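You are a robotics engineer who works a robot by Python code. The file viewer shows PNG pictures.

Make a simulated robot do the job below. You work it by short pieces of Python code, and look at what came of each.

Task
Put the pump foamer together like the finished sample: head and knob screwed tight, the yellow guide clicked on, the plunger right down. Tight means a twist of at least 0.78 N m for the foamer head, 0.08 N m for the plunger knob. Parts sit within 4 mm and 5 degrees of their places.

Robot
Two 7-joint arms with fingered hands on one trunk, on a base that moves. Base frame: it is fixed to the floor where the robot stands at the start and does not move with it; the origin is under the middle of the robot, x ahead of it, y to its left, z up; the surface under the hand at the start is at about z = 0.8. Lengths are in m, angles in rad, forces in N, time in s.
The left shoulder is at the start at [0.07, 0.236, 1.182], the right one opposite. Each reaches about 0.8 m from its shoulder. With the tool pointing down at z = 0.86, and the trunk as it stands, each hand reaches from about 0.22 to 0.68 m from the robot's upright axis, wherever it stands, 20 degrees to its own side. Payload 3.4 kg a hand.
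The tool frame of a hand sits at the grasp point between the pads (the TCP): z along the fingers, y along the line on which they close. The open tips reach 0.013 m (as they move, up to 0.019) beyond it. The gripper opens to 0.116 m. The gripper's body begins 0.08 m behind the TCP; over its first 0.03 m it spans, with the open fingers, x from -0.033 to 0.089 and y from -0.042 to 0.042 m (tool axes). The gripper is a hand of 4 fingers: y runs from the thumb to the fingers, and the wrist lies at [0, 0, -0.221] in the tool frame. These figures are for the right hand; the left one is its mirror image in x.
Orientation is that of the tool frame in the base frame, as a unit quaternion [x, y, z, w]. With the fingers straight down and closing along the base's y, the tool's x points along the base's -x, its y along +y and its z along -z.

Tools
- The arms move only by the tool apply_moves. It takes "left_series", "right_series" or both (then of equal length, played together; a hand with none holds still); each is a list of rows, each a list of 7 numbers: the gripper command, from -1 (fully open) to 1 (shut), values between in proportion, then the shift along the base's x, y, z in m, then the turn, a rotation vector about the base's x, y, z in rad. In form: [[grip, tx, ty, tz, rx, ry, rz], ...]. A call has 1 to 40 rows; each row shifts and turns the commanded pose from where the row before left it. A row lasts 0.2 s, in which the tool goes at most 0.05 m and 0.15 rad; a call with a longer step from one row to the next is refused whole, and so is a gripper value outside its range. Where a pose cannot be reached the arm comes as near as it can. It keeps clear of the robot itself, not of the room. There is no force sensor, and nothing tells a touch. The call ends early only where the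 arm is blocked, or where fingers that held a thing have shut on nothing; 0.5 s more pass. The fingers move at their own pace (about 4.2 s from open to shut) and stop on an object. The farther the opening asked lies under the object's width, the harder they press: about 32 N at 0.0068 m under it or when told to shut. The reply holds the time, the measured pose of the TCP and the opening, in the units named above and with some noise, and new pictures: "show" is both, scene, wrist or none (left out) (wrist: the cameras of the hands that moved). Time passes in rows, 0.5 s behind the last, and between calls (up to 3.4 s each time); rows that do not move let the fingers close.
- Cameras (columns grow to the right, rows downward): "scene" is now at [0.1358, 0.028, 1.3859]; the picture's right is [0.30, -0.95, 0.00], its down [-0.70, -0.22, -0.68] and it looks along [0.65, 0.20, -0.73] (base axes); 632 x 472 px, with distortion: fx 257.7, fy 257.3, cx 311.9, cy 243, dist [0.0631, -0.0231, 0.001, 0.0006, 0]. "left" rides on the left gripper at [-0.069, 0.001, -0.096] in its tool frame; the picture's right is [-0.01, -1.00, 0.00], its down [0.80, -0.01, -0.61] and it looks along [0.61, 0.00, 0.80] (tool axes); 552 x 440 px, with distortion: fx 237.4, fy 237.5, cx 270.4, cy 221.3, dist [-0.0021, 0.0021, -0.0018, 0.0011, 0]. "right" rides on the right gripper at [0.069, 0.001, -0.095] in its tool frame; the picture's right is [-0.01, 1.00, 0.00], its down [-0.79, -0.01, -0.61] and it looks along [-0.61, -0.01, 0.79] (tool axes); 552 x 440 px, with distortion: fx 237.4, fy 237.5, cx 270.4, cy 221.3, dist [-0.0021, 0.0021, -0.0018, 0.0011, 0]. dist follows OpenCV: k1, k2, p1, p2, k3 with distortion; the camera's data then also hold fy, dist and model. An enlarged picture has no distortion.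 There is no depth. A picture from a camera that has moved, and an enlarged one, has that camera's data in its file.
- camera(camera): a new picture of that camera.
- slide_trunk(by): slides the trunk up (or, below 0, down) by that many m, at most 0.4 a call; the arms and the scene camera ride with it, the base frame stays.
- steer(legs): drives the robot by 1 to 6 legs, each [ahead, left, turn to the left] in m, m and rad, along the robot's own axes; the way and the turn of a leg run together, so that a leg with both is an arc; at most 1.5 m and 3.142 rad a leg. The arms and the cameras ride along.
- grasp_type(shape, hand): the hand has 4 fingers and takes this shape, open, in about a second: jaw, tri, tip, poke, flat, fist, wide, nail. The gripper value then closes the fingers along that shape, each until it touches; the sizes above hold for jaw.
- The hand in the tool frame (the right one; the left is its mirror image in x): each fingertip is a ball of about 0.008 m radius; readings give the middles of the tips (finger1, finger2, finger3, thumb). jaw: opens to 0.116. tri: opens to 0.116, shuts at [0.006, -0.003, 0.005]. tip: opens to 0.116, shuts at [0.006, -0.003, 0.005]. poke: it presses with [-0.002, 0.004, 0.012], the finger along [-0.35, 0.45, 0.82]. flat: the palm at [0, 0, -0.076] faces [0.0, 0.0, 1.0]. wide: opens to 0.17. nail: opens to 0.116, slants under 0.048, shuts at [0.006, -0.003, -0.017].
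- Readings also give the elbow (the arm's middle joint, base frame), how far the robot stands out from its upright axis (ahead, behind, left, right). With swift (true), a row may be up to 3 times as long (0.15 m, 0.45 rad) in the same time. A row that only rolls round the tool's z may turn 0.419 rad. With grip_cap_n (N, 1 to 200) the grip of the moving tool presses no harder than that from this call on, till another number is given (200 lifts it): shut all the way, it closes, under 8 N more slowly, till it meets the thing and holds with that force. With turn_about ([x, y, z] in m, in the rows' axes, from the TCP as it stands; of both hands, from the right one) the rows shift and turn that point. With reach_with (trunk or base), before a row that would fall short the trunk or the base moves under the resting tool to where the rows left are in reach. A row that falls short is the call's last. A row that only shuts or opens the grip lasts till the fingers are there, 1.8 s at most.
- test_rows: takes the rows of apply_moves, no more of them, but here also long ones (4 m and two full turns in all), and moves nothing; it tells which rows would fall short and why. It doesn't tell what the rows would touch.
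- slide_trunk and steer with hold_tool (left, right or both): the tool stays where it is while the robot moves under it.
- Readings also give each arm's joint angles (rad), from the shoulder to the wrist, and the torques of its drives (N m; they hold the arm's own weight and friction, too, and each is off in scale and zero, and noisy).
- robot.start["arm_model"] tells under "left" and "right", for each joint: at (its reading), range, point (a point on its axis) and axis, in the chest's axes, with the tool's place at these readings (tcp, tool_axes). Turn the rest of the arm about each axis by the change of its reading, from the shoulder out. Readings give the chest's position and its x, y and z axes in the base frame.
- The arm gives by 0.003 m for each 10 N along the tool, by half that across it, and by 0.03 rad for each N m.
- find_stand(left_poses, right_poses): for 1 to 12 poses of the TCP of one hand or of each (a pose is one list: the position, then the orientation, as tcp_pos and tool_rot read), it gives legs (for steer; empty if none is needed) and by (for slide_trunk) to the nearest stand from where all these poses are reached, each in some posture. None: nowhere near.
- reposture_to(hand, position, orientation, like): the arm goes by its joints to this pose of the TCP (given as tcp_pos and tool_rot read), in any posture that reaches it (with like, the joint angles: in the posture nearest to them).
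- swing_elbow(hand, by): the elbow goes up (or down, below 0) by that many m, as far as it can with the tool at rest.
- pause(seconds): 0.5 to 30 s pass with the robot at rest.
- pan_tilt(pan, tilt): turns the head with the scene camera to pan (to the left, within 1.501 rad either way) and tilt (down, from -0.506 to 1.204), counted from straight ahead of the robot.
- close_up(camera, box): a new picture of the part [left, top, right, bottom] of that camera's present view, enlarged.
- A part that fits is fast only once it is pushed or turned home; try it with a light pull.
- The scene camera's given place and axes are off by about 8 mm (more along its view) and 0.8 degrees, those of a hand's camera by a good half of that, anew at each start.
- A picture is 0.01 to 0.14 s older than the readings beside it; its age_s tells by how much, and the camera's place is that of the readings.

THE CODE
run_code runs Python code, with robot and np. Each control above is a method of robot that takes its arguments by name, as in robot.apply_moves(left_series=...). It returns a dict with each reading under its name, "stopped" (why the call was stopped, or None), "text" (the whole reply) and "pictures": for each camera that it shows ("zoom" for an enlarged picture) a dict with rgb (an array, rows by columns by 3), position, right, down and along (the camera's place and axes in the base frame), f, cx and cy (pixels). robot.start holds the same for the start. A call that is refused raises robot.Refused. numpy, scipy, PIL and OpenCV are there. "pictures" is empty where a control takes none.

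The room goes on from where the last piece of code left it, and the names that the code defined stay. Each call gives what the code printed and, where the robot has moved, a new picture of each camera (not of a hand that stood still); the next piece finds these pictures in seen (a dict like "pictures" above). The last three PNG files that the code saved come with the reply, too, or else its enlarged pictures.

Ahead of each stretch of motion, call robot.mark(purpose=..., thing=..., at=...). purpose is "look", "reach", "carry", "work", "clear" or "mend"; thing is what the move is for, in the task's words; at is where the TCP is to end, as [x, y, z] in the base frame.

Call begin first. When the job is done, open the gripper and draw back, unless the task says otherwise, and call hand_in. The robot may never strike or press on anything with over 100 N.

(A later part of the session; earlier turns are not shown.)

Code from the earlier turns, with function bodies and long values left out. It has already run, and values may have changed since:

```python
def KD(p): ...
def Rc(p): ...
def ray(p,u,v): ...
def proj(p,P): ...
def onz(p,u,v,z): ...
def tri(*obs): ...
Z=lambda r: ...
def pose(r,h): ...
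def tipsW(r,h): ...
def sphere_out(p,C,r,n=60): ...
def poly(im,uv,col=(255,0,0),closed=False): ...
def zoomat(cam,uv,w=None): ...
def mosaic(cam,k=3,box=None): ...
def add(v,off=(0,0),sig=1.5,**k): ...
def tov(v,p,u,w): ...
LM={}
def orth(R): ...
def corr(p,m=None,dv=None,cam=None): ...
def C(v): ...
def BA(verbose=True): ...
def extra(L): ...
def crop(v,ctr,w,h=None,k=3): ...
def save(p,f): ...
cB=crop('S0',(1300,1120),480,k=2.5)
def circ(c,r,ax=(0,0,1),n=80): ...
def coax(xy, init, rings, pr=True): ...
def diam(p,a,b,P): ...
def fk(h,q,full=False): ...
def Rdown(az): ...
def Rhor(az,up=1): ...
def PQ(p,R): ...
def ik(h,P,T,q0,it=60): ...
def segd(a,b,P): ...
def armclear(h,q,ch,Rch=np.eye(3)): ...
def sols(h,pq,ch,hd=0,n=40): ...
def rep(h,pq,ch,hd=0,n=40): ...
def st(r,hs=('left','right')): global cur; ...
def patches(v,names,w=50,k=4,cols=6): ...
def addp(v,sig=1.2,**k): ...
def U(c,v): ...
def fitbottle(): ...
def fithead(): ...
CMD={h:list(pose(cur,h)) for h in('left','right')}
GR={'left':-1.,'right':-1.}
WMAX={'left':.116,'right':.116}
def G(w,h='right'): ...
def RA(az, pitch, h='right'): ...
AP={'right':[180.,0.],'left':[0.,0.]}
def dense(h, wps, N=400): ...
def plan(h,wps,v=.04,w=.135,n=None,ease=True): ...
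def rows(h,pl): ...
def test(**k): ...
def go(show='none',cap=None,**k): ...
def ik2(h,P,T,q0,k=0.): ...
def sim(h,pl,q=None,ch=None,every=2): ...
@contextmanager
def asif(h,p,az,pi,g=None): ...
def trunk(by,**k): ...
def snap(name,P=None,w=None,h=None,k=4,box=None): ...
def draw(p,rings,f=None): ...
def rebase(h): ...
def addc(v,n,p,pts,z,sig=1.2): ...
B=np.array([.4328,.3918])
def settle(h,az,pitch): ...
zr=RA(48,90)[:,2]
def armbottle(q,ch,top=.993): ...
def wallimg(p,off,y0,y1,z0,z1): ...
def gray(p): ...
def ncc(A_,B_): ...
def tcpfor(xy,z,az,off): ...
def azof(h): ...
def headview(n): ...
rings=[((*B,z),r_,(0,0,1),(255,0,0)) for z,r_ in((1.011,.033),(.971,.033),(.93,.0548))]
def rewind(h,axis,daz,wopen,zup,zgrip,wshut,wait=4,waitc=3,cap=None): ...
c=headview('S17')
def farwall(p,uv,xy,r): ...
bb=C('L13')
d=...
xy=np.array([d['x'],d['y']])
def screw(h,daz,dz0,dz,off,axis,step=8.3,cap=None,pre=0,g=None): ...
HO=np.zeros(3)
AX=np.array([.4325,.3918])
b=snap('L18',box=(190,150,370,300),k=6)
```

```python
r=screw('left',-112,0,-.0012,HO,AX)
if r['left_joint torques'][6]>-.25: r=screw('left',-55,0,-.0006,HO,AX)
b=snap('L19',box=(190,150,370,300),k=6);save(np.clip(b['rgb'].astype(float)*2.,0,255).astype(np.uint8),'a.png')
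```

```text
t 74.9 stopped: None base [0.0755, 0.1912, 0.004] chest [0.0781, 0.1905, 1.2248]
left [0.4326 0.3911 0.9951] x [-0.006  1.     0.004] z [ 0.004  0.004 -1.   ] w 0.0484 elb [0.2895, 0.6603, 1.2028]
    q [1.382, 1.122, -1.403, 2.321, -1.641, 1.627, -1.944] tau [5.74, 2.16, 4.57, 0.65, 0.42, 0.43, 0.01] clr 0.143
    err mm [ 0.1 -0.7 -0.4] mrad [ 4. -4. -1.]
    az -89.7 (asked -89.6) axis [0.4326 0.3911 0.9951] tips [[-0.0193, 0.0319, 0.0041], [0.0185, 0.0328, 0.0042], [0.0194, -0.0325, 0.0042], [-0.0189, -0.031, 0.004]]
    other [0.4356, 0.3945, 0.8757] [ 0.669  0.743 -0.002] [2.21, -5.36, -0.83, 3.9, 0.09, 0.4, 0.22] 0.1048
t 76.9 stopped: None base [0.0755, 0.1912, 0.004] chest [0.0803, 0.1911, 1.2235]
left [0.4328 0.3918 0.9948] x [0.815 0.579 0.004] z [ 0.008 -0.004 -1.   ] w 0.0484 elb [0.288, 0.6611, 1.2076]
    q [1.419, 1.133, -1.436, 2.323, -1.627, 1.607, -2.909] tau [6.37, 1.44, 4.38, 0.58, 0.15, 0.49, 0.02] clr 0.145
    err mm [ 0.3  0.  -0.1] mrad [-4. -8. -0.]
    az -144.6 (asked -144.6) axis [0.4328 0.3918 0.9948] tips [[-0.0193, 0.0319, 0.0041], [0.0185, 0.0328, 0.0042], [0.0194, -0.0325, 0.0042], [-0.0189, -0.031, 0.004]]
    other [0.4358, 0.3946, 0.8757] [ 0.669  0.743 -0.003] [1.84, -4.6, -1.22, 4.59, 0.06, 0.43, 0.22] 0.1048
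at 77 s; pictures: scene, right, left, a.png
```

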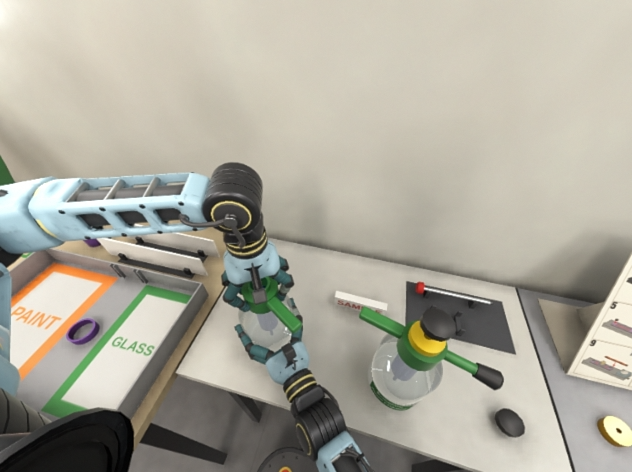

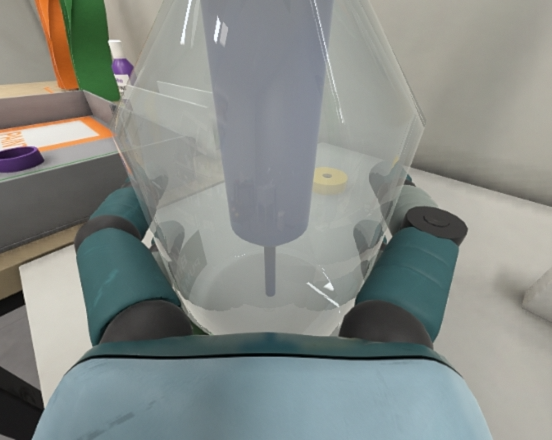

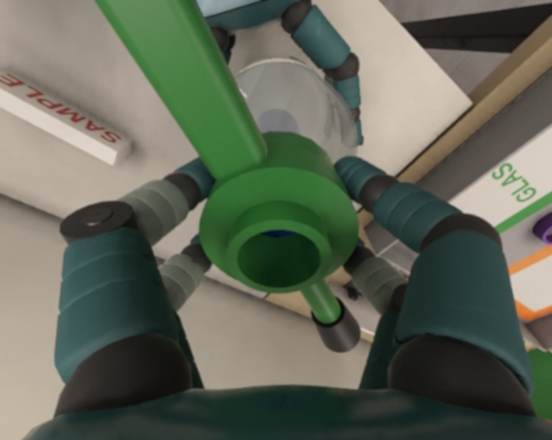

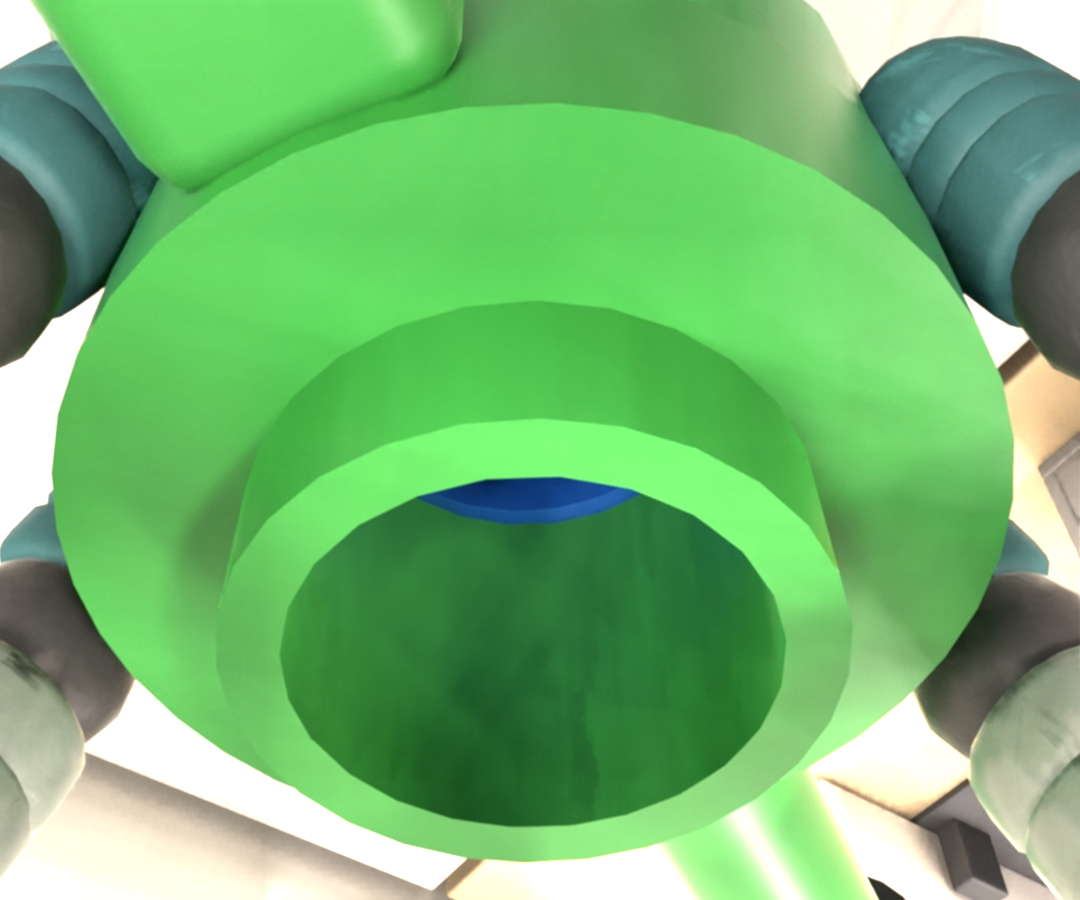

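```python
r=rewind('left',AX,204,.074,1.031,.998,None)
if r and r['left_width']>.07 and abs(r['left_tcp_pos'][2]-.998)<.003:
    settle('left',azof('left'),0)
    r=screw('left',-41,0,-.0005,HO,AX,pre=5,g=G(.04,'left'))
    b=snap('L20',box=(190,150,370,300),k=6);save(np.clip(b['rgb'].astype(float)*2.,0,255).astype(np.uint8),'a.png')
```

```text
test: every row is in reach
t 81.3 stopped: None base [0.0755, 0.1912, 0.004] chest [0.0802, 0.1913, 1.2237]
left [0.4313 0.391  0.9972] x [-0.51  -0.86  -0.001] z [ 0.006 -0.003 -1.   ] w 0.0727 elb [0.2883, 0.6615, 1.2059]
    q [1.431, 1.133, -1.44, 2.325, -1.616, 1.609, 0.651] tau [5.79, 1.35, 4.38, 0.89, 0.09, -0.09, 0.1] clr 0.145
    err mm [-1.2 -0.8 -0.8] mrad [-3. -6. -1.]
    az 59.3 [[-0.0191, 0.0461, 0.0033], [0.0195, 0.045, 0.0035], [0.0192, -0.0458, 0.0044], [-0.0183, -0.0462, 0.004]]
t 83.7 stopped: None base [0.0755, 0.1912, 0.004] chest [0.0802, 0.1911, 1.2231]
left [0.4326 0.3928 0.9953] x [-0.949 -0.314  0.006] z [-0.01   0.011 -1.   ] w 0.0489 elb [0.2915, 0.66, 1.2069]
    q [1.457, 1.117, -1.468, 2.306, -1.606, 1.616, -0.065] tau [6.65, 1.82, 5.32, 0.82, -0.25, 0.05, -0.01] clr 0.144
    err mm [ 0.1  1.  -1.4] mrad [11. 10. -1.]
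    az 18.3 (asked 18.3) axis [0.4326 0.3928 0.9953] tips [[-0.0193, 0.0323, 0.0037], [0.0191, 0.0332, 0.004], [0.0192, -0.0323, 0.0044], [-0.0202, -0.0312, 0.0043]]
    other [0.4358, 0.3946, 0.8759] [ 0.669  0.743 -0.003] [1.13, -5.5, -0.99, 3.85, 0.15, 0.4, 0.3] 0.1047
at 84 s; pictures: scene, right, left, a.png
```

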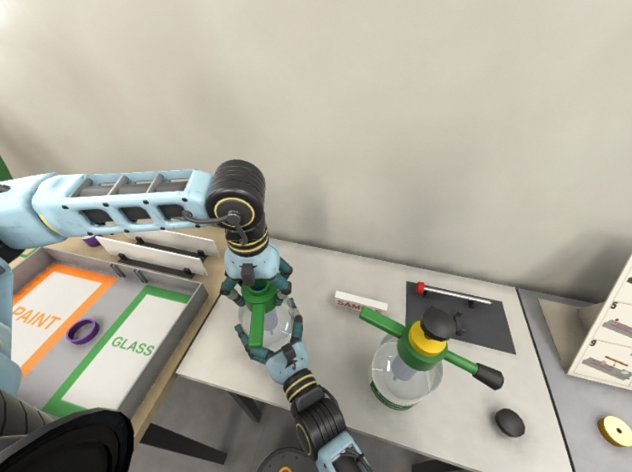

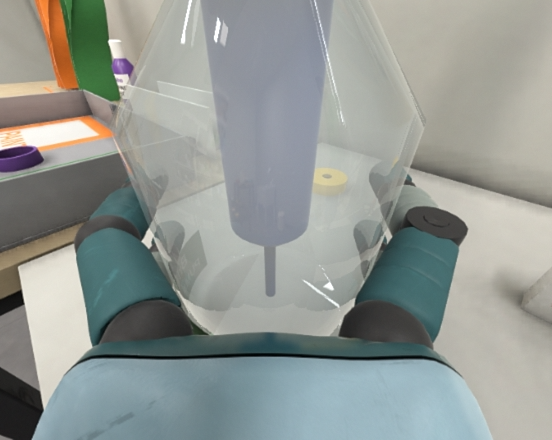

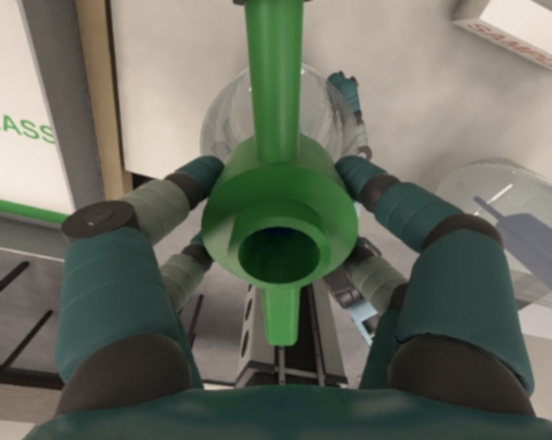

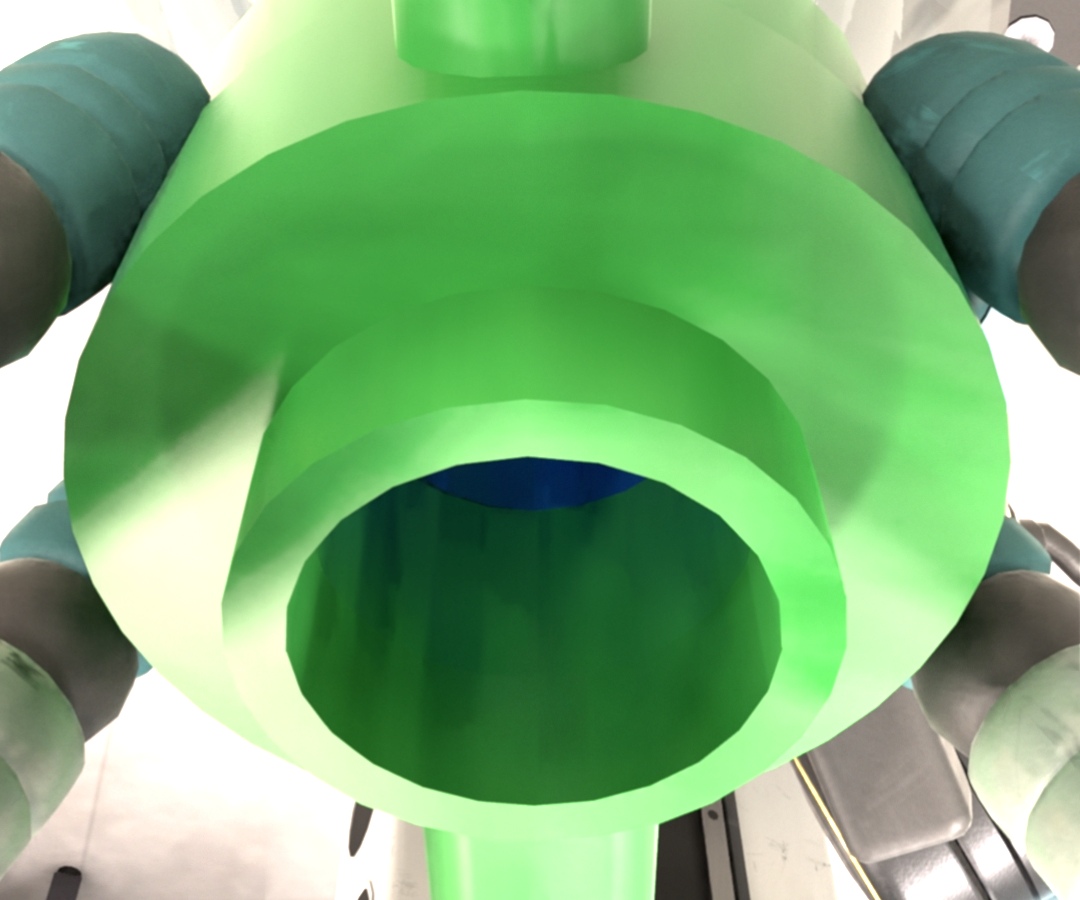

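```python
for i in range(8):
    r=screw('left',-16,0,-.00018,HO,AX)
    if r['stopped'] or r['left_joint torques'][6]<-.15: break
```

```text
t 84.7 stopped: None base [0.0755, 0.1912, 0.004] chest [0.0802, 0.1912, 1.2231]
left [0.4325 0.3929 0.9952] x [-0.999 -0.044  0.008] z [-0.008  0.008 -1.   ] w 0.0489 elb [0.2915, 0.66, 1.2069]
    q [1.45, 1.117, -1.461, 2.306, -1.607, 1.62, -0.34] tau [7.68, 0.63, 5.55, 0.98, 0.13, -0.04, 0.02] clr 0.144
    err mm [ 0.   1.1 -1.3] mrad [8. 8. 3.]
    az 2.5 (asked 2.3) axis [0.4325 0.3929 0.9952] tips [[-0.0193, 0.0323, 0.0037], [0.0191, 0.0332, 0.004], [0.0192, -0.0323, 0.0044], [-0.0202, -0.0312, 0.0043]]
    other [0.4358, 0.3947, 0.876] [ 0.667  0.745 -0.002] [1.15, -4.83, -1.05, 4.3, 0.16, 0.35, 0.36] 0.1047
t 85.7 stopped: None base [0.0755, 0.1912, 0.004] chest [0.0801, 0.1911, 1.2232]
left [0.4325 0.393  0.9949] x [-0.974  0.229  0.005] z [-0.003  0.008 -1.   ] w 0.0488 elb [0.292, 0.6602, 1.2067]
    q [1.442, 1.119, -1.456, 2.311, -1.614, 1.62, -0.613] tau [6.4, 1.74, 5.17, 0.57, 0.09, 0.11, -0.24] clr 0.144
    err mm [ 0.   1.2 -1.4] mrad [8. 3. 8.]
    az -13.2 (asked -13.7) axis [0.4325 0.393  0.9949] tips [[-0.0193, 0.0323, 0.0037], [0.0185, 0.0316, 0.0041], [0.0192, -0.0323, 0.0044], [-0.0202, -0.0312, 0.0043]]
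    other [0.4359, 0.3945, 0.8761] [ 0.673  0.74  -0.003] [0.9, -4.96, -0.64, 3.71, 0.17, 0.16, 0.37] 0.1047
at 86 s; pictures: scene, left
```

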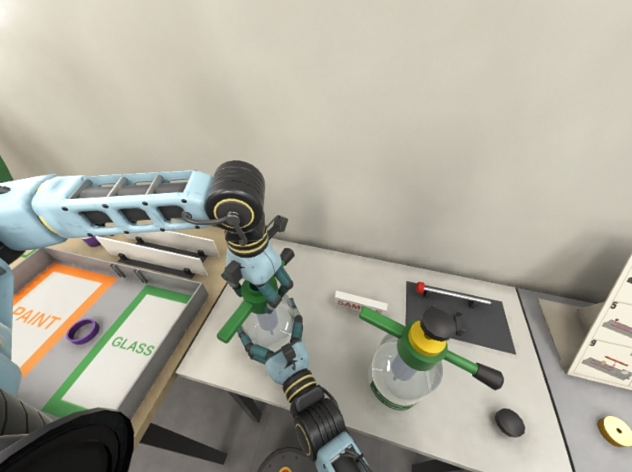

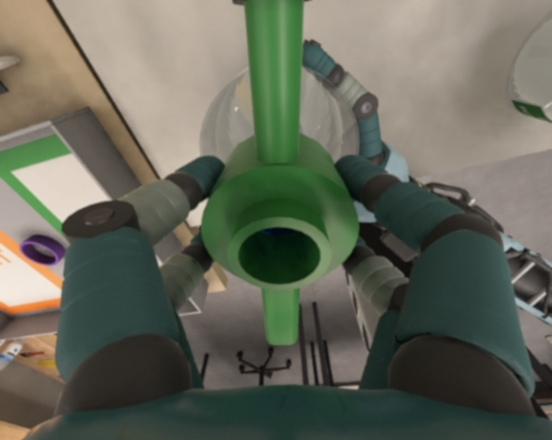

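```python
last=-.24
for i in range(8):
    r=screw('left',-8 if last>-.8 else -4,0,-.00008,HO,AX);t7=r['left_joint torques'][6]
    if r['stopped'] or t7<-1.02 or t7>last-.02: break
    last=t7
```

```text
t 86.6 stopped: None base [0.0755, 0.1912, 0.004] chest [0.0798, 0.1911, 1.2232]
left [0.4322 0.3929 0.9949] x [-0.937  0.35   0.009] z [-0.007  0.005 -1.   ] w 0.0488 elb [0.2936, 0.6565, 1.2079]
    q [1.438, 1.119, -1.452, 2.309, -1.613, 1.62, -0.742] tau [6.02, 1.26, 4.66, 1.81, 0.5, 0.31, -0.62] clr 0.144
    err mm [-0.3  1.1 -1.4] mrad [ 5.  7. 20.]
    az -20.5 (asked -21.7) axis [0.4322 0.3929 0.9949] tips [[-0.0193, 0.0323, 0.0037], [0.0185, 0.0316, 0.0041], [0.0192, -0.0323, 0.0044], [-0.0202, -0.0312, 0.0043]]
    other [0.4355, 0.3942, 0.8761] [ 0.681  0.733 -0.004] [1.51, -4.86, -0.01, 3.56, 0.22, 0.11, 0.41] 0.1047
t 87.4 stopped: None base [0.0755, 0.1912, 0.004] chest [0.0788, 0.1914, 1.2236]
left [0.4313 0.3926 0.997 ] x [-0.885  0.466  0.002] z [ 0.002  0.008 -1.   ] w 0.0486 elb [0.2912, 0.6607, 1.2102]
    q [1.435, 1.122, -1.447, 2.314, -1.62, 1.618, -0.866] tau [6.01, 1.07, 4.45, 1.87, 0.41, 0.48, -1.27] clr 0.145
    err mm [-1.2  0.8  0.8] mrad [ 8. -2. 33.]
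    az -27.8 (asked -29.7) axis [0.4313 0.3926 0.997 ] tips [[-0.0177, 0.0321, 0.0047], [0.0185, 0.0316, 0.0041], [0.0192, -0.0323, 0.0044], [-0.0198, -0.0312, 0.0034]]
    other [0.4352, 0.3941, 0.8761] [ 0.693  0.721 -0.006] [1.5, -4.59, -0.13, 3.16, 0.18, -0.06, 0.41] 0.1047
at 87 s; pictures: scene, right, left
```

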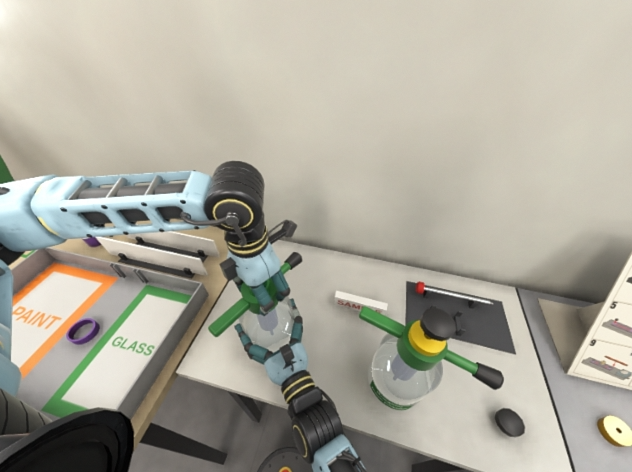

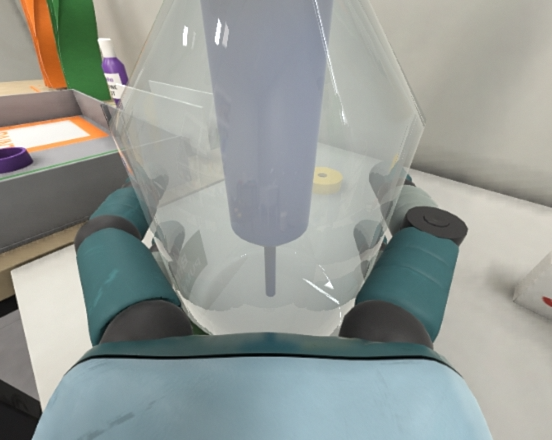

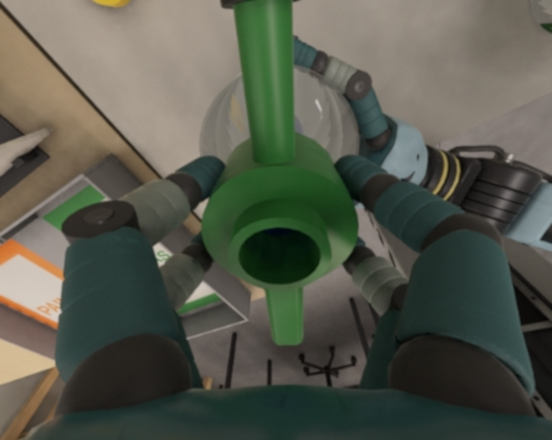

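```python
p=CMD['left'][0];g=G(.075,'left');az=AP['left'][0]
pl=[(p,RA(az+d_,0,'left'),g,[az+d_,0]) for d_ in(2,4,5,5,5)]
robot.mark(purpose='clear',thing='foamer head',at=[p[0],p[1],1.045]);r=go(left=pl)
if r['left_width']>.068:
    r=go(left=plan('left',[(p[0]+.003,p[1]+.002,1.046,az+5,0,g)],v=.03))
    r=st(robot.grasp_type(shape='jaw',hand='right'),['right']);GR['right']=-1.;WMAX['right']=.116;print(r['right_fingertips'])
    settle('right',48,90);settle('left',azof('left'),0)
    GD=LM['guide'][:2]
    pr=plan('right',[(*(B-.045*zr[:2]),.878,48,90,-1),(*(B-.08*zr[:2]),.90,48,90,-1)],v=.03);sim('right',pr);test(right=pr)
```

```text
t 89.0 stopped: None base [0.0755, 0.1912, 0.004] chest [0.0785, 0.1911, 1.2255]
left [0.4317 0.393  0.9975] x [-0.907  0.422  0.002] z [-0.002  0.002 -1.   ] w 0.0753 elb [0.2902, 0.6613, 1.212]
    q [1.456, 1.129, -1.475, 2.316, -1.613, 1.6, -0.822] tau [6.19, 1.1, 4.43, 0.46, 0.14, -0.05, 0.07] clr 0.145
    err mm [-0.8  1.2  1.3] mrad [ 2.  2. -5.]
t 90.1 stopped: None base [0.0755, 0.1912, 0.004] chest [0.0785, 0.1911, 1.2255]
left [0.4348 0.3952 1.046 ] x [-0.907  0.422  0.   ] z [ 0.  0. -1.] w 0.0757 elb [0.2948, 0.6577, 1.2289]
    q [1.541, 1.119, -1.379, 2.29, -1.473, 1.705, -0.829] tau [6.67, 0.13, 4.75, -0.25, 0.19, -0.02, 0.11] clr 0.175
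    err mm [-0.7  1.4  0. ] mrad [ 0.  0. -5.]
t 91.0 stopped: None base [0.0755, 0.1912, 0.004] chest [0.0783, 0.1908, 1.2255]
right [0.4352 0.3937 0.8744] x [ 0.003 -0.     1.   ] z [ 0.669  0.743 -0.002] w 0.116 elb [0.105, -0.0029, 0.9582]
    q [-0.227, -0.08, -0.864, 1.478, 0.031, 0.183, 1.318] tau [2.49, -6.39, -2.66, 4.57, -0.14, 0.68, 0.15] clr 0.076
[[0.0194, 0.0667, 0.0042], [-0.0188, 0.0668, 0.0039], [-0.0192, -0.0655, 0.0045], [0.0183, -0.0657, 0.0049]]
1 [0.412 0.369 0.876] [48. 90.] [-0.3   0.01 -0.87  1.58  0.03  0.19  1.32] elb [ 0.08 -0.03  0.96] clr 0.078 
3 [0.385 0.339 0.892] [48. 90.] [-0.41  0.12 -0.86  1.77  0.03  0.16  1.31] elb [ 0.05 -0.06  0.97] clr 0.082 
4 [0.379 0.332 0.9  ] [48. 90.] [-0.44  0.14 -0.86  1.82  0.02  0.14  1.31] elb [ 0.05 -0.06  0.97] clr 0.082 
test: every row is in reach
at 91 s; pictures: scene, right, left
```

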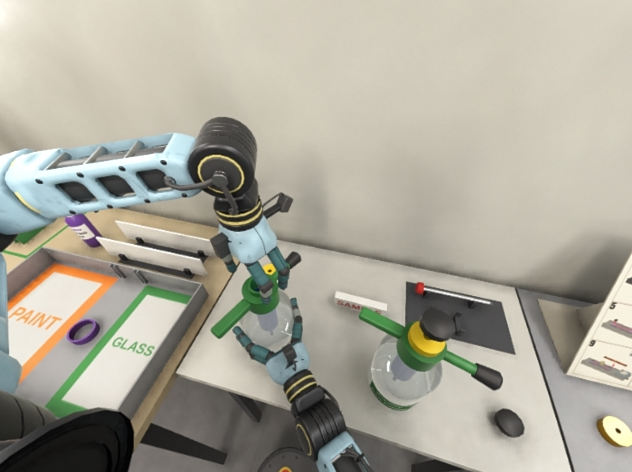

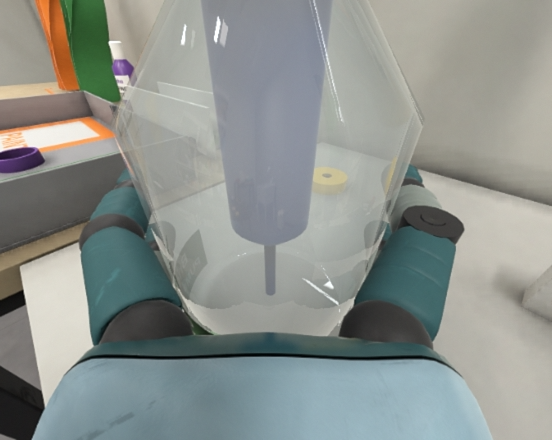

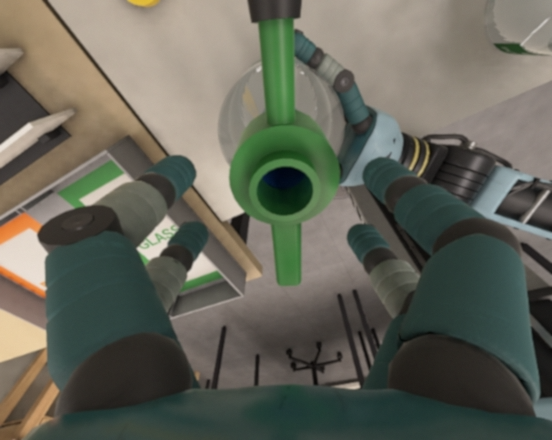

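```python
bL21=snap('L21',box=(220,110,350,240),k=6);save(bL21,'a.png')
g=G(.064,'left')
pl=plan('left',[(.50,.43,1.04,20,0,g),(.585,.468,.99,80,0,g),(*GD,.94,110,0,g)],w=.14)
pr=plan('right',[(*(B-.045*zr[:2]),.878,48,90,-1),(*(B-.08*zr[:2]),.90,48,90,-1),(*(B-.08*zr[:2]),.96,48,90,-1)],v=.025);print(len(pl),len(pr))
q=sim('left',pl,every=6);print(armbottle(q,np.array(cur['chest position']),1.025))
if test(left=pl,right=pr+[pr[-1]]*(len(pl)-len(pr))):
    robot.mark(purpose='reach',thing='yellow guide',at=[*GD,.813]);r=go(left=pl,right=pr)
    cS22=snap('S22',(*B,1.0),100,k=6);bL22=snap('L22',box=(200,30,360,190),k=6);save(cS22,'b.png');draw(bL22,[(LM['guide'],.025),(LM['guide'],.006)],'c.png')
```

```text
18 8
5 [0.498 0.429 1.04 ] [19.  0.] [ 1.53  1.09 -1.41  2.03 -1.53  1.69 -0.31] elb [0.3  0.65 1.22] clr 0.205 
11 [0.571 0.463 1.005] [66.  0.] [ 1.48  0.98 -1.46  1.69 -1.61  1.62  0.29] elb [0.32 0.64 1.21] clr 0.241 
17 [0.602 0.473 0.94 ] [110.   0.] [ 1.38  0.89 -1.5   1.49 -1.68  1.48  0.95] elb [0.34 0.62 1.19] clr 0.250 
0.13424596047343335
test: every row is in reach
t 95.2 stopped: None base [0.0755, 0.1912, 0.004] chest [0.0802, 0.1902, 1.2248]
left [0.6031 0.4724 0.9416] x [ 0.348 -0.938  0.001] z [-0.001 -0.002 -1.   ] w 0.0643 elb [0.3376, 0.6216, 1.1867]
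    q [1.372, 0.897, -1.48, 1.51, -1.689, 1.497, 0.967] tau [9.83, 1.71, 5.48, 1.05, 0.08, -0.11, 0.08] clr 0.247
right [0.3815 0.332  0.9603] x [-0.004 -0.     1.   ] z [0.67  0.743 0.003] w 0.1154 elb [0.0299, -0.0611, 0.9769]
    q [-0.506, 0.141, -0.869, 2.053, 0.017, -0.038, 1.255] tau [-0.06, -3.13, -2.75, 5.25, -0.06, 0.84, 0.12] clr 0.083
    err mm [ 1.2 -0.4  1.6] mrad [-2.  1.  6.]
    err mm [ 2.2 -0.3  0.3] mrad [ 0. -4. -1.]
at 95 s; pictures: scene, right, left, a.png, b.png, c.png
```

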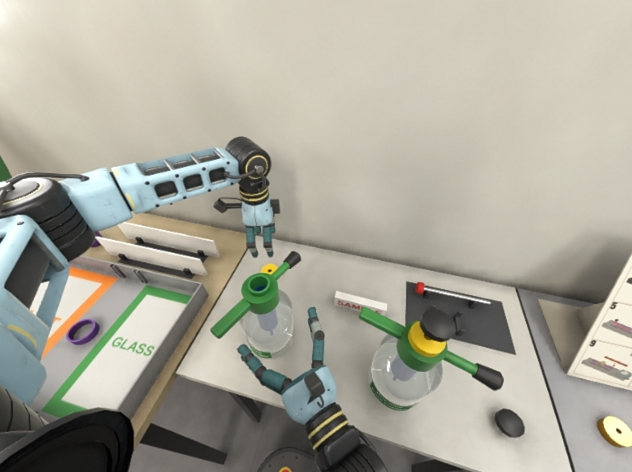

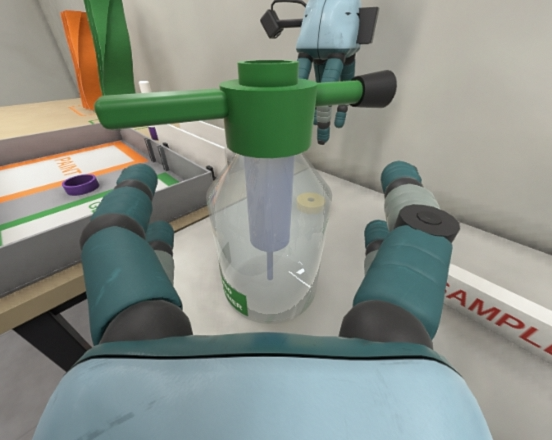

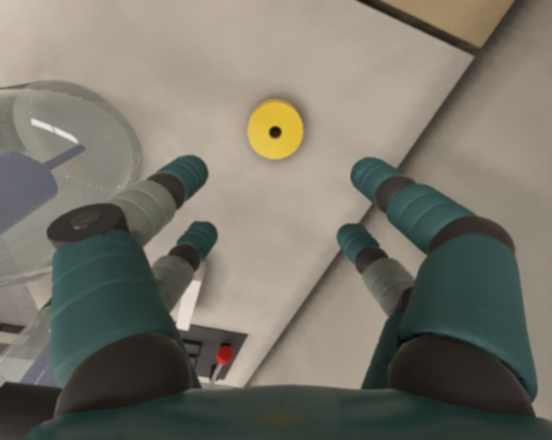

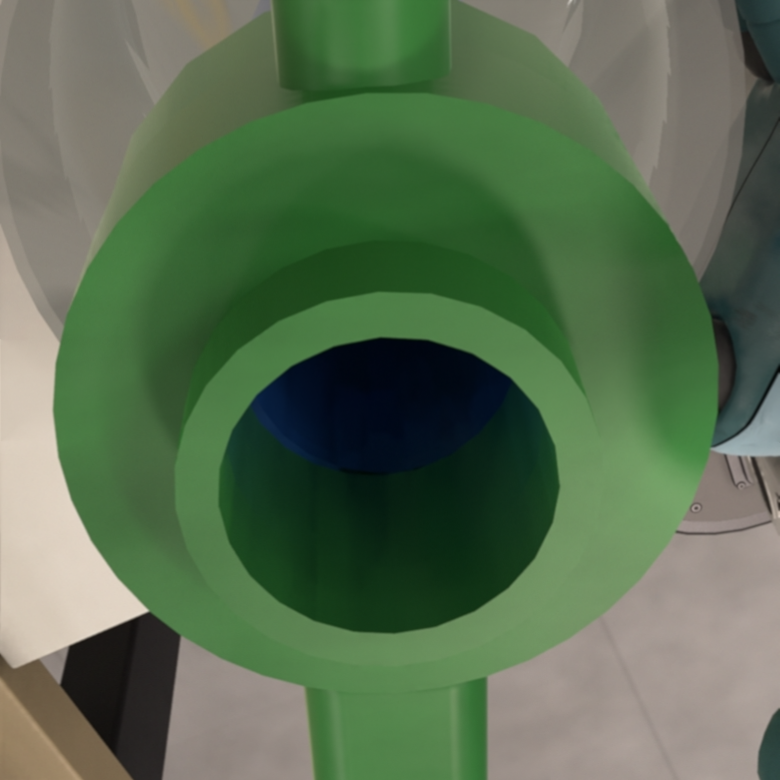

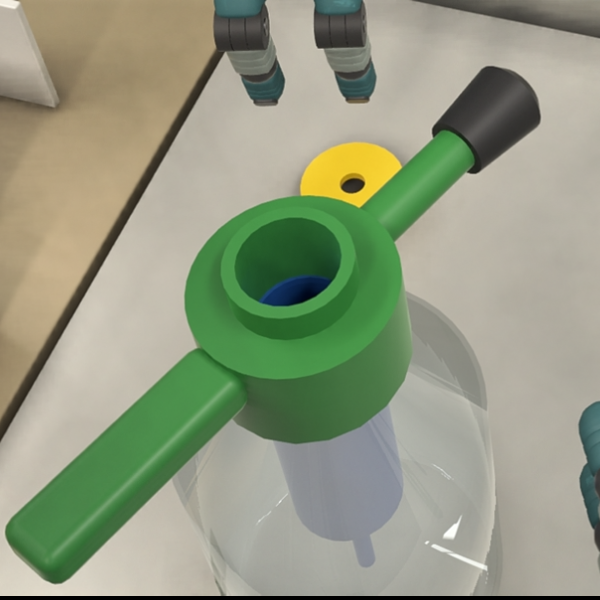

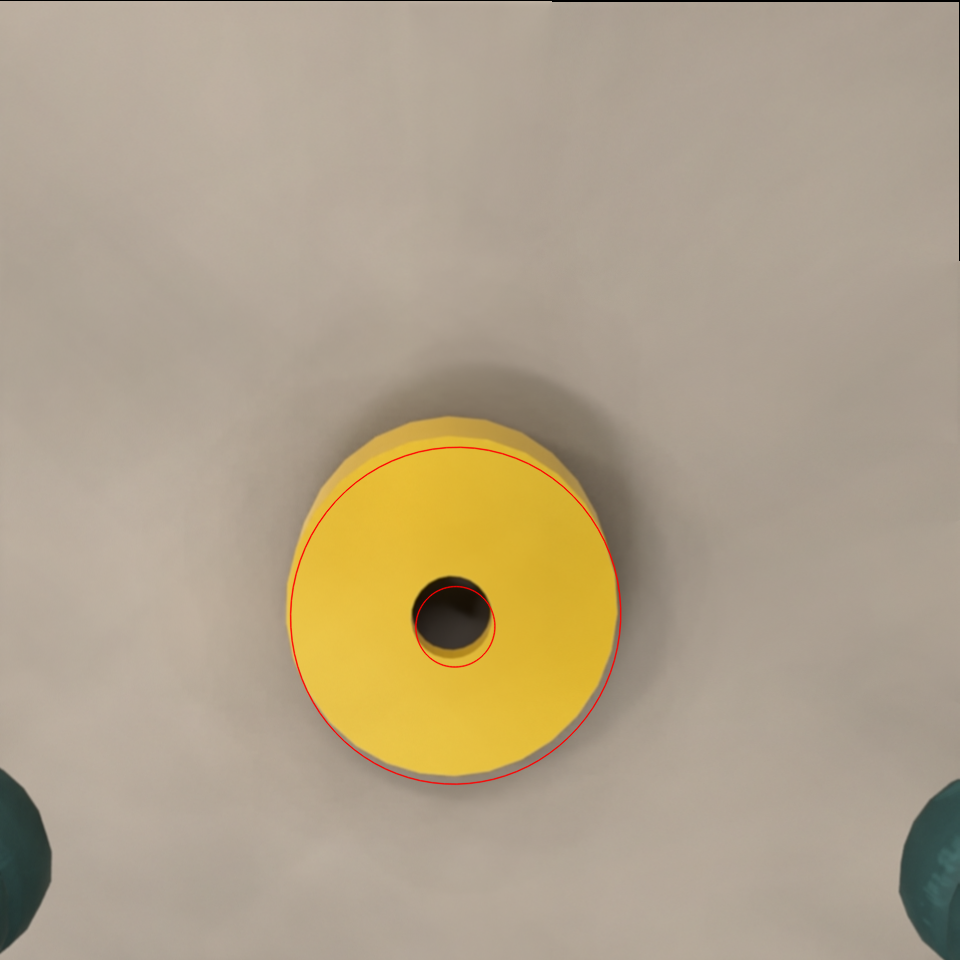

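```python
add('L22',guide=(451.5,617));add('S22',guide=(352.5,183))
addp('L9',mBL=(98,105),mFL=(295,115));addc('L9','col',C('L9'),[(350,728),(412,679),(466,722),(404,773)],.8515)
print(addc('L21','col2',bL21,[(219,484),(380,338),(560,486),(393,633),(265,386),(512,379)],1.024))
print(addc('S22','col2',cS22,[(234,268),(295,217),(341,255),(282,306)],1.024))
aR22=snap('R22',box=(200,40,340,170),k=6);save(aR22,'b.png')
BA(False);print(LM['col2'],LM['guide'],LM['tFL'])
GD=onz(C('L22'),451.5,617,LM['guide'][2])[:2];print(GD)
if np.linalg.norm(GD-[.6015,.4735])<.002:
    rebase('left');g=G(.058,'left');pl=plan('left',[(*GD,.84,110,0,g),(*GD,.8165,110,0,g)],v=.03)
    if test(left=pl):
        r=go(left=pl);b=snap('L23',box=(200,110,360,260),k=6);p,R=pose(r,'left');draw(b,[((*p[:2],.813),.025),((*p[:2],.813),.006)],'a.png')
```

```text
{'x': 0.4316, 'y': 0.3922, 'r': 0.0159}
{'x': 0.4327, 'y': 0.3926, 'r': 0.016}
rms 0.36237452562141514
scene [-0.0073  0.0063  0.0081 -0.0037 -0.0001 -0.0052] [0.0008 0.0009 0.0006 0.0016 0.0014 0.0014]
right [ 0.0008  0.0024 -0.0114  0.0056  0.0003 -0.0007] [0.0006 0.0007 0.0006 0.0019 0.0015 0.0016]
left [-0.0023  0.0015  0.0045  0.0037 -0.0074 -0.0057] [0.0007 0.0007 0.0007 0.0019 0.002  0.0017]
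[0.432  0.3922 1.0253] [0.6017 0.473  0.8125] [0.2969 0.561  0.7986]
[0.6017 0.473 ]
test: every row is in reach
t 97.2 stopped: None base [0.0755, 0.1912, 0.004] chest [0.0804, 0.1907, 1.2233]
left [0.6015 0.473  0.815 ] x [ 0.341 -0.94  -0.009] z [-0.004  0.008 -1.   ] w 0.0581 elb [0.3475, 0.5974, 1.1451]
    q [1.192, 0.789, -1.588, 1.316, -1.77, 1.234, 0.915] tau [10.61, 1.71, 4.82, 1.16, 0.05, -0.03, 0.1] clr 0.239
    err mm [-0.2 -0.  -1.5] mrad [ 8.  4. -1.]
at 97 s; pictures: scene, left, b.png, a.png
```

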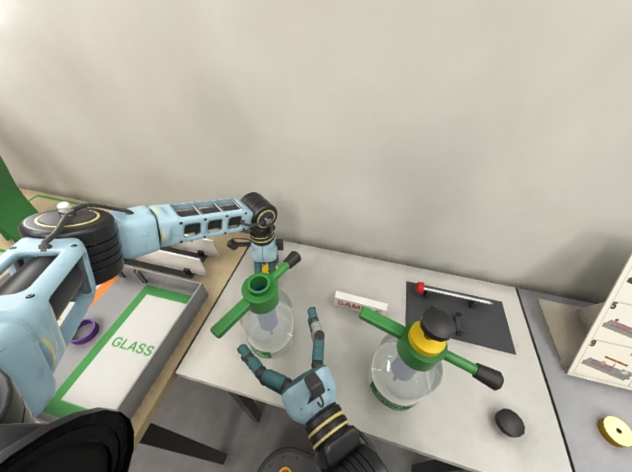

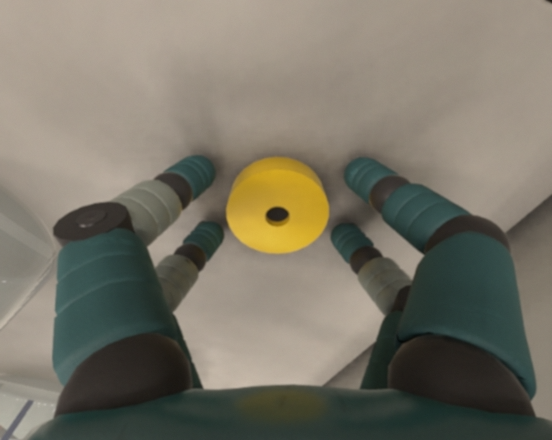

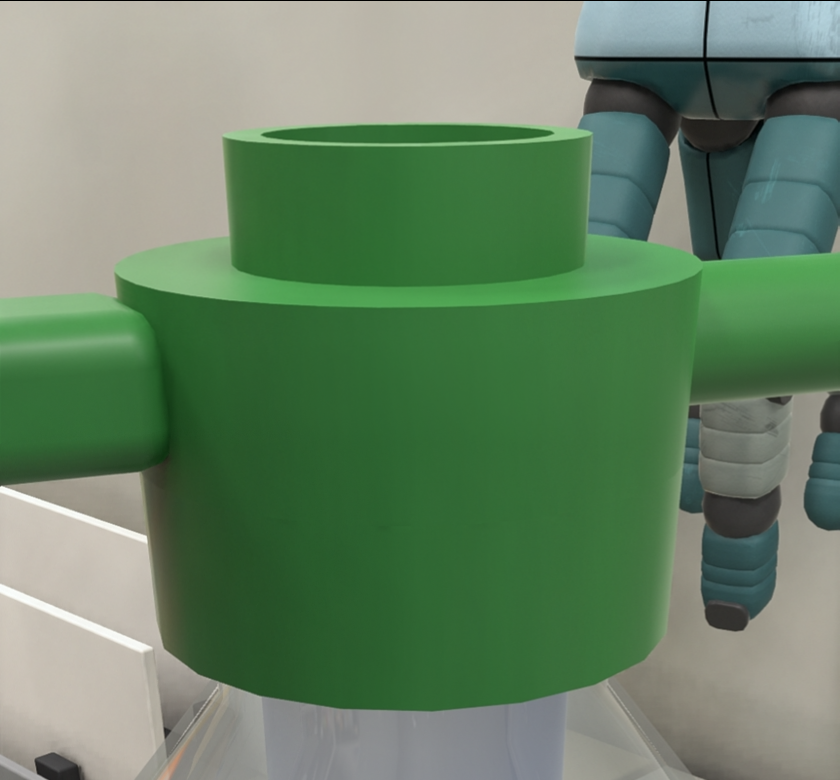

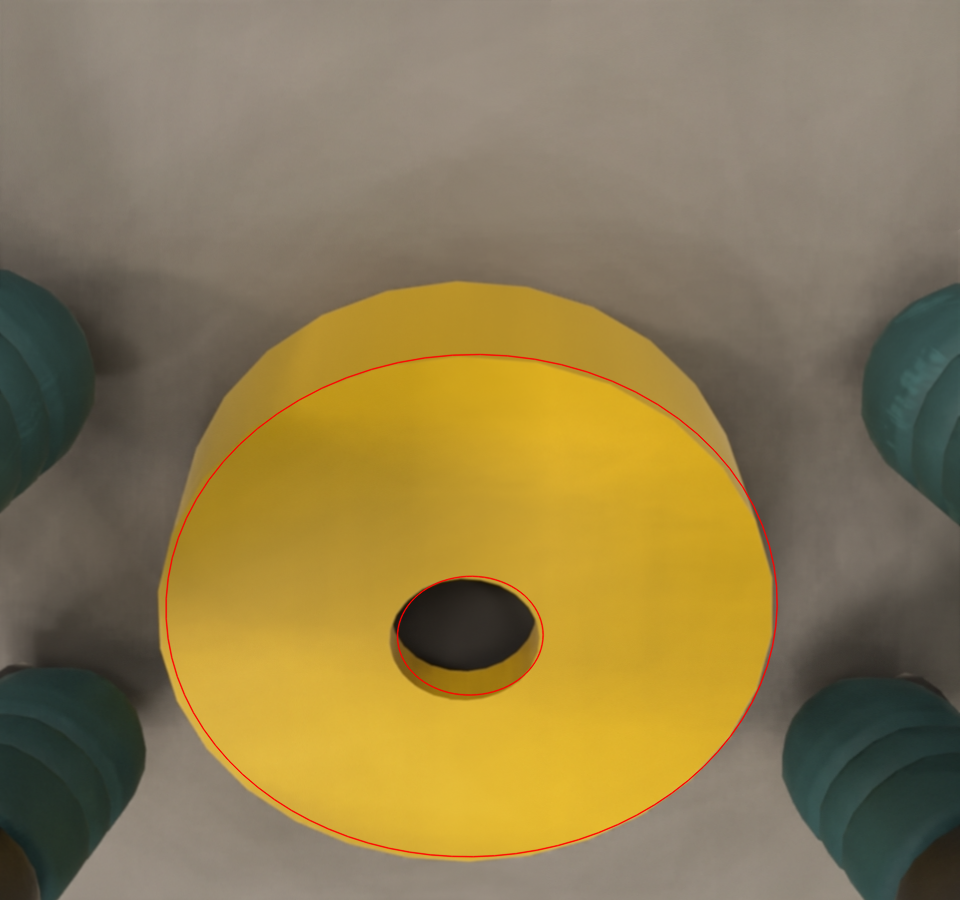

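```python
coax(B,dict(zc=1.024,zt=1.012,zb=.972,rc=.02,r=.033),[('zc','rc',aR22,[(223,137),(405,146),(592,134),(410,124)]),('zt','r',aR22,[(115,273),(410,307),(701,266)]),('zb','r',aR22,[(430,711),(262,695),(592,685)]),('zt','r',bL21,[(53,408),(718,385),(385,93),(390,691)]),('zt','r',cS22,[(185,300),(401,270),(280,379),(305,196)])])
pl=plan('left',[(*GD,.8125,110,0,G(.052,'left'))],n=1);pl+=[(pl[-1][0],pl[-1][1],G(.022,'left'),pl[-1][3])]*5
r=go(left=pl,cap=14);print(r['left_fingertips'])
b=snap('L24',box=(200,110,360,260),k=6);p,R=pose(r,'left');draw(b,[((*p[:2],.813),.025),((*p[:2],.813),.006)],'a.png')
```

```text
{'x': 0.4323, 'y': 0.3918, 'zc': 1.0258, 'zt': 1.0134, 'zb': 0.974, 'rc': 0.02, 'r': 0.0327} rms mm 0.32
t 99.0 stopped: None base [0.0755, 0.1912, 0.004] chest [0.0797, 0.1901, 1.2245]
left [0.6023 0.4731 0.8122] x [ 0.341 -0.94   0.002] z [ 0.002 -0.001 -1.   ] w 0.033 elb [0.3458, 0.5991, 1.1431]
    q [1.187, 0.785, -1.587, 1.309, -1.768, 1.225, 0.909] tau [7.96, 2.41, 3.18, 1.01, 0.02, -0.03, 0.09] clr 0.238
    err mm [ 0.6  0.1 -0.3] mrad [-1. -2. -1.]
[[-0.0195, 0.0224, 0.0037], [0.0191, 0.0236, 0.0042], [0.0187, -0.0246, 0.0044], [-0.019, -0.0218, 0.0036]]
at 99 s; pictures: scene, right, left, a.png
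```

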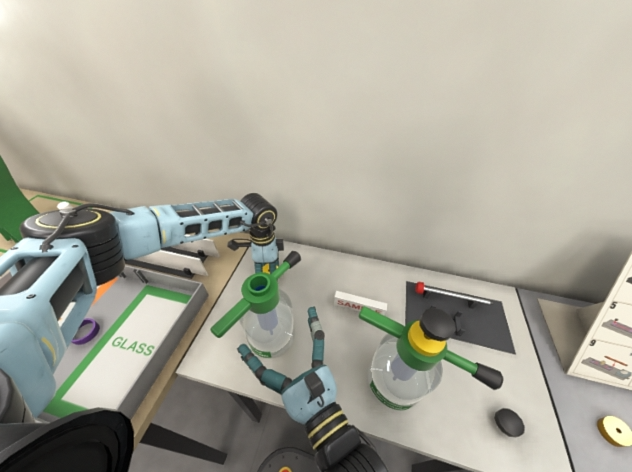

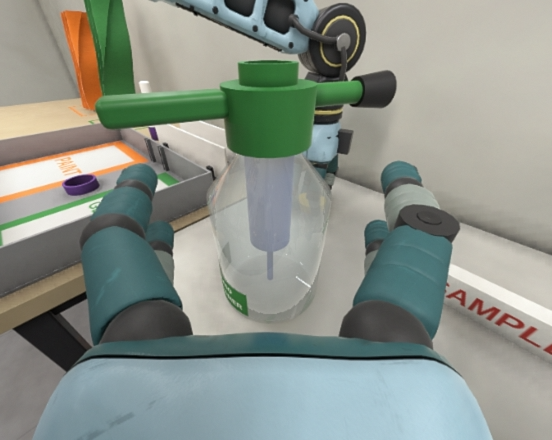

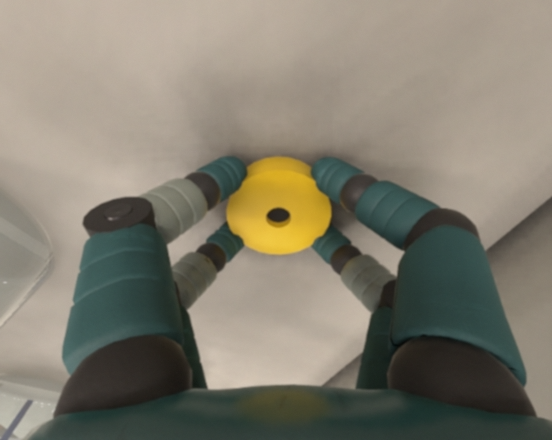

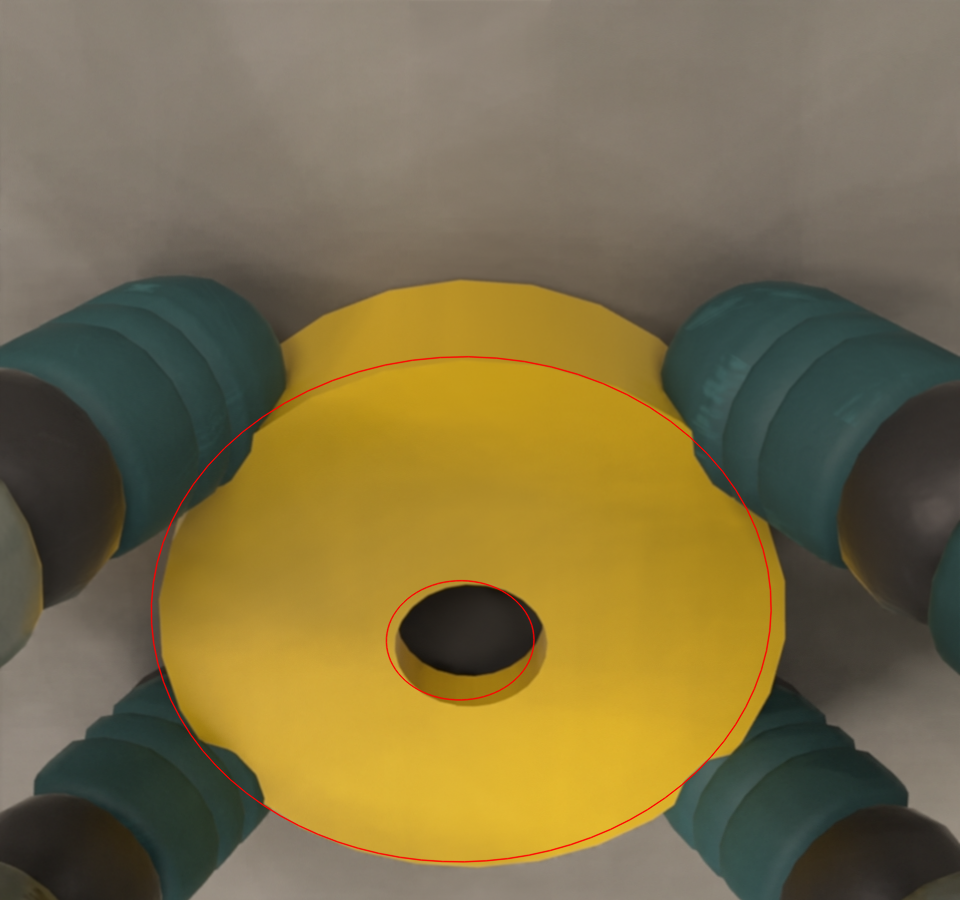

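```python
B=np.array([.4322,.392]);RD=np.array([.6657,-.069,.8305])
robot.mark(purpose='reach',thing='plunger',at=[RD[0],RD[1],.833])
r=trunk(.11);rebase('left');rebase('right');g=GR['left']
pl=plan('left',[(.53,.53,1.02,110,0,g),(.415,.535,1.055,110,0,g)],v=.03);q=sim('left',pl);test(left=pl)
gr=G(.036)
pr=plan('right',[(.43,.335,1.15,50,84,-.8),(.52,.28,1.165,60,65,-.4),(.575,.19,1.15,70,45,0),(.63,.03,1.06,85,15,gr),(RD[0],RD[1],.93,92.7,0,gr)]);q=sim('right',pr);test(right=pr)
```

```text
t 101.0 stopped: None base [0.0755, 0.1912, 0.004] chest [0.0804, 0.1909, 1.3341]
left [0.6006 0.4746 0.9191] x [ 0.341 -0.94  -0.005] z [-0.005  0.003 -1.   ] w 0.033 elb [0.3445, 0.5994, 1.2535]
    q [1.185, 0.784, -1.595, 1.307, -1.77, 1.22, 0.911] tau [10.52, 2.6, 4.65, 1.25, 0.09, 0.04, 0.11] clr 0.246
right [0.3807 0.3327 1.071 ] x [-0.002  0.001  1.   ] z [0.669 0.743 0.001] w 0.1154 elb [0.0338, -0.0636, 1.0849]
    q [-0.504, 0.141, -0.871, 2.051, -0.033, -0.037, 1.306] tau [-0.98, -3.21, -2.95, 5.54, -0.14, 0.8, 0.11] clr 0.094
{'left': array([-1.1,  1.6, -3.4]), 'right': array([1.4, 0.4, 1. ])}
1 [0.587 0.496 0.954] [110.   0.] [ 1.23  0.91 -1.58  1.44 -1.75  1.27  0.9 ] elb [0.33 0.62 1.27] clr 0.265 
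3 [0.558 0.521 0.997] [110.   0.] [ 1.28  1.09 -1.55  1.64 -1.72  1.34  0.91] elb [0.29 0.65 1.29] clr 0.285 
5 [0.512 0.532 1.03 ] [110.   0.] [ 1.31  1.28 -1.53  1.88 -1.71  1.39  0.96] elb [0.25 0.68 1.31] clr 0.293 
7 [0.458 0.534 1.049] [110.   0.] [ 1.32  1.47 -1.53  2.11 -1.7   1.41  1.  ] elb [0.2  0.69 1.32] clr 0.297 
9 [0.415 0.535 1.055] [110.   0.] [ 1.32  1.61 -1.53  2.28 -1.7   1.4   1.02] elb [0.16 0.7  1.33] clr 0.301 
test: every row is in reach
1 [0.404 0.335 1.123] [49. 88.] [-0.44  0.07 -0.88  2.19 -0.03 -0.32  1.31] elb [ 0.05 -0.04  1.08] clr 0.106 
3 [0.465 0.323 1.159] [53. 78.] [-0.13  0.   -0.77  2.26  0.18 -0.83  1.33] elb [ 0.13 -0.03  1.06] clr 0.088 
5 [0.521 0.279 1.165] [60. 65.] [ 0.22  0.04 -0.56  2.17  0.55 -1.24  1.29] elb [ 0.23 -0.04  1.07] clr 0.073 
7 [0.559 0.222 1.157] [67. 52.] [ 0.46  0.11 -0.42  1.99  0.81 -1.52  1.19] elb [ 0.29 -0.07  1.1 ] clr 0.086 
9 [0.588 0.157 1.139] [73. 38.] [ 0.64  0.2  -0.38  1.78  0.95 -1.73  1.04] elb [ 0.33 -0.09  1.13] clr 0.101 
11 [0.61  0.093 1.105] [79. 26.] [ 0.76  0.3  -0.43  1.58  0.97 -1.83  0.83] elb [ 0.35 -0.12  1.16] clr 0.128 
13 [0.629 0.033 1.062] [85. 15.] [ 0.82  0.36 -0.51  1.39  0.91 -1.83  0.61] elb [ 0.36 -0.13  1.18] clr 0.148 
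15 [ 0.647 -0.019  1.009] [89.  7.] [ 0.86  0.39 -0.61  1.19  0.83 -1.75  0.41] elb [ 0.36 -0.14  1.18] clr 0.155 
17 [ 0.662 -0.06   0.947] [92.  1.] [ 0.89  0.36 -0.69  0.93  0.75 -1.58  0.23] elb [ 0.36 -0.13  1.19] clr 0.145 
18 [ 0.666 -0.069  0.93 ] [93. -0.] [ 0.9   0.34 -0.71  0.85  0.73 -1.53  0.19] elb [ 0.37 -0.12  1.19] clr 0.141 
test: every row is in reach
at 101 s; pictures: scene, right, left
```

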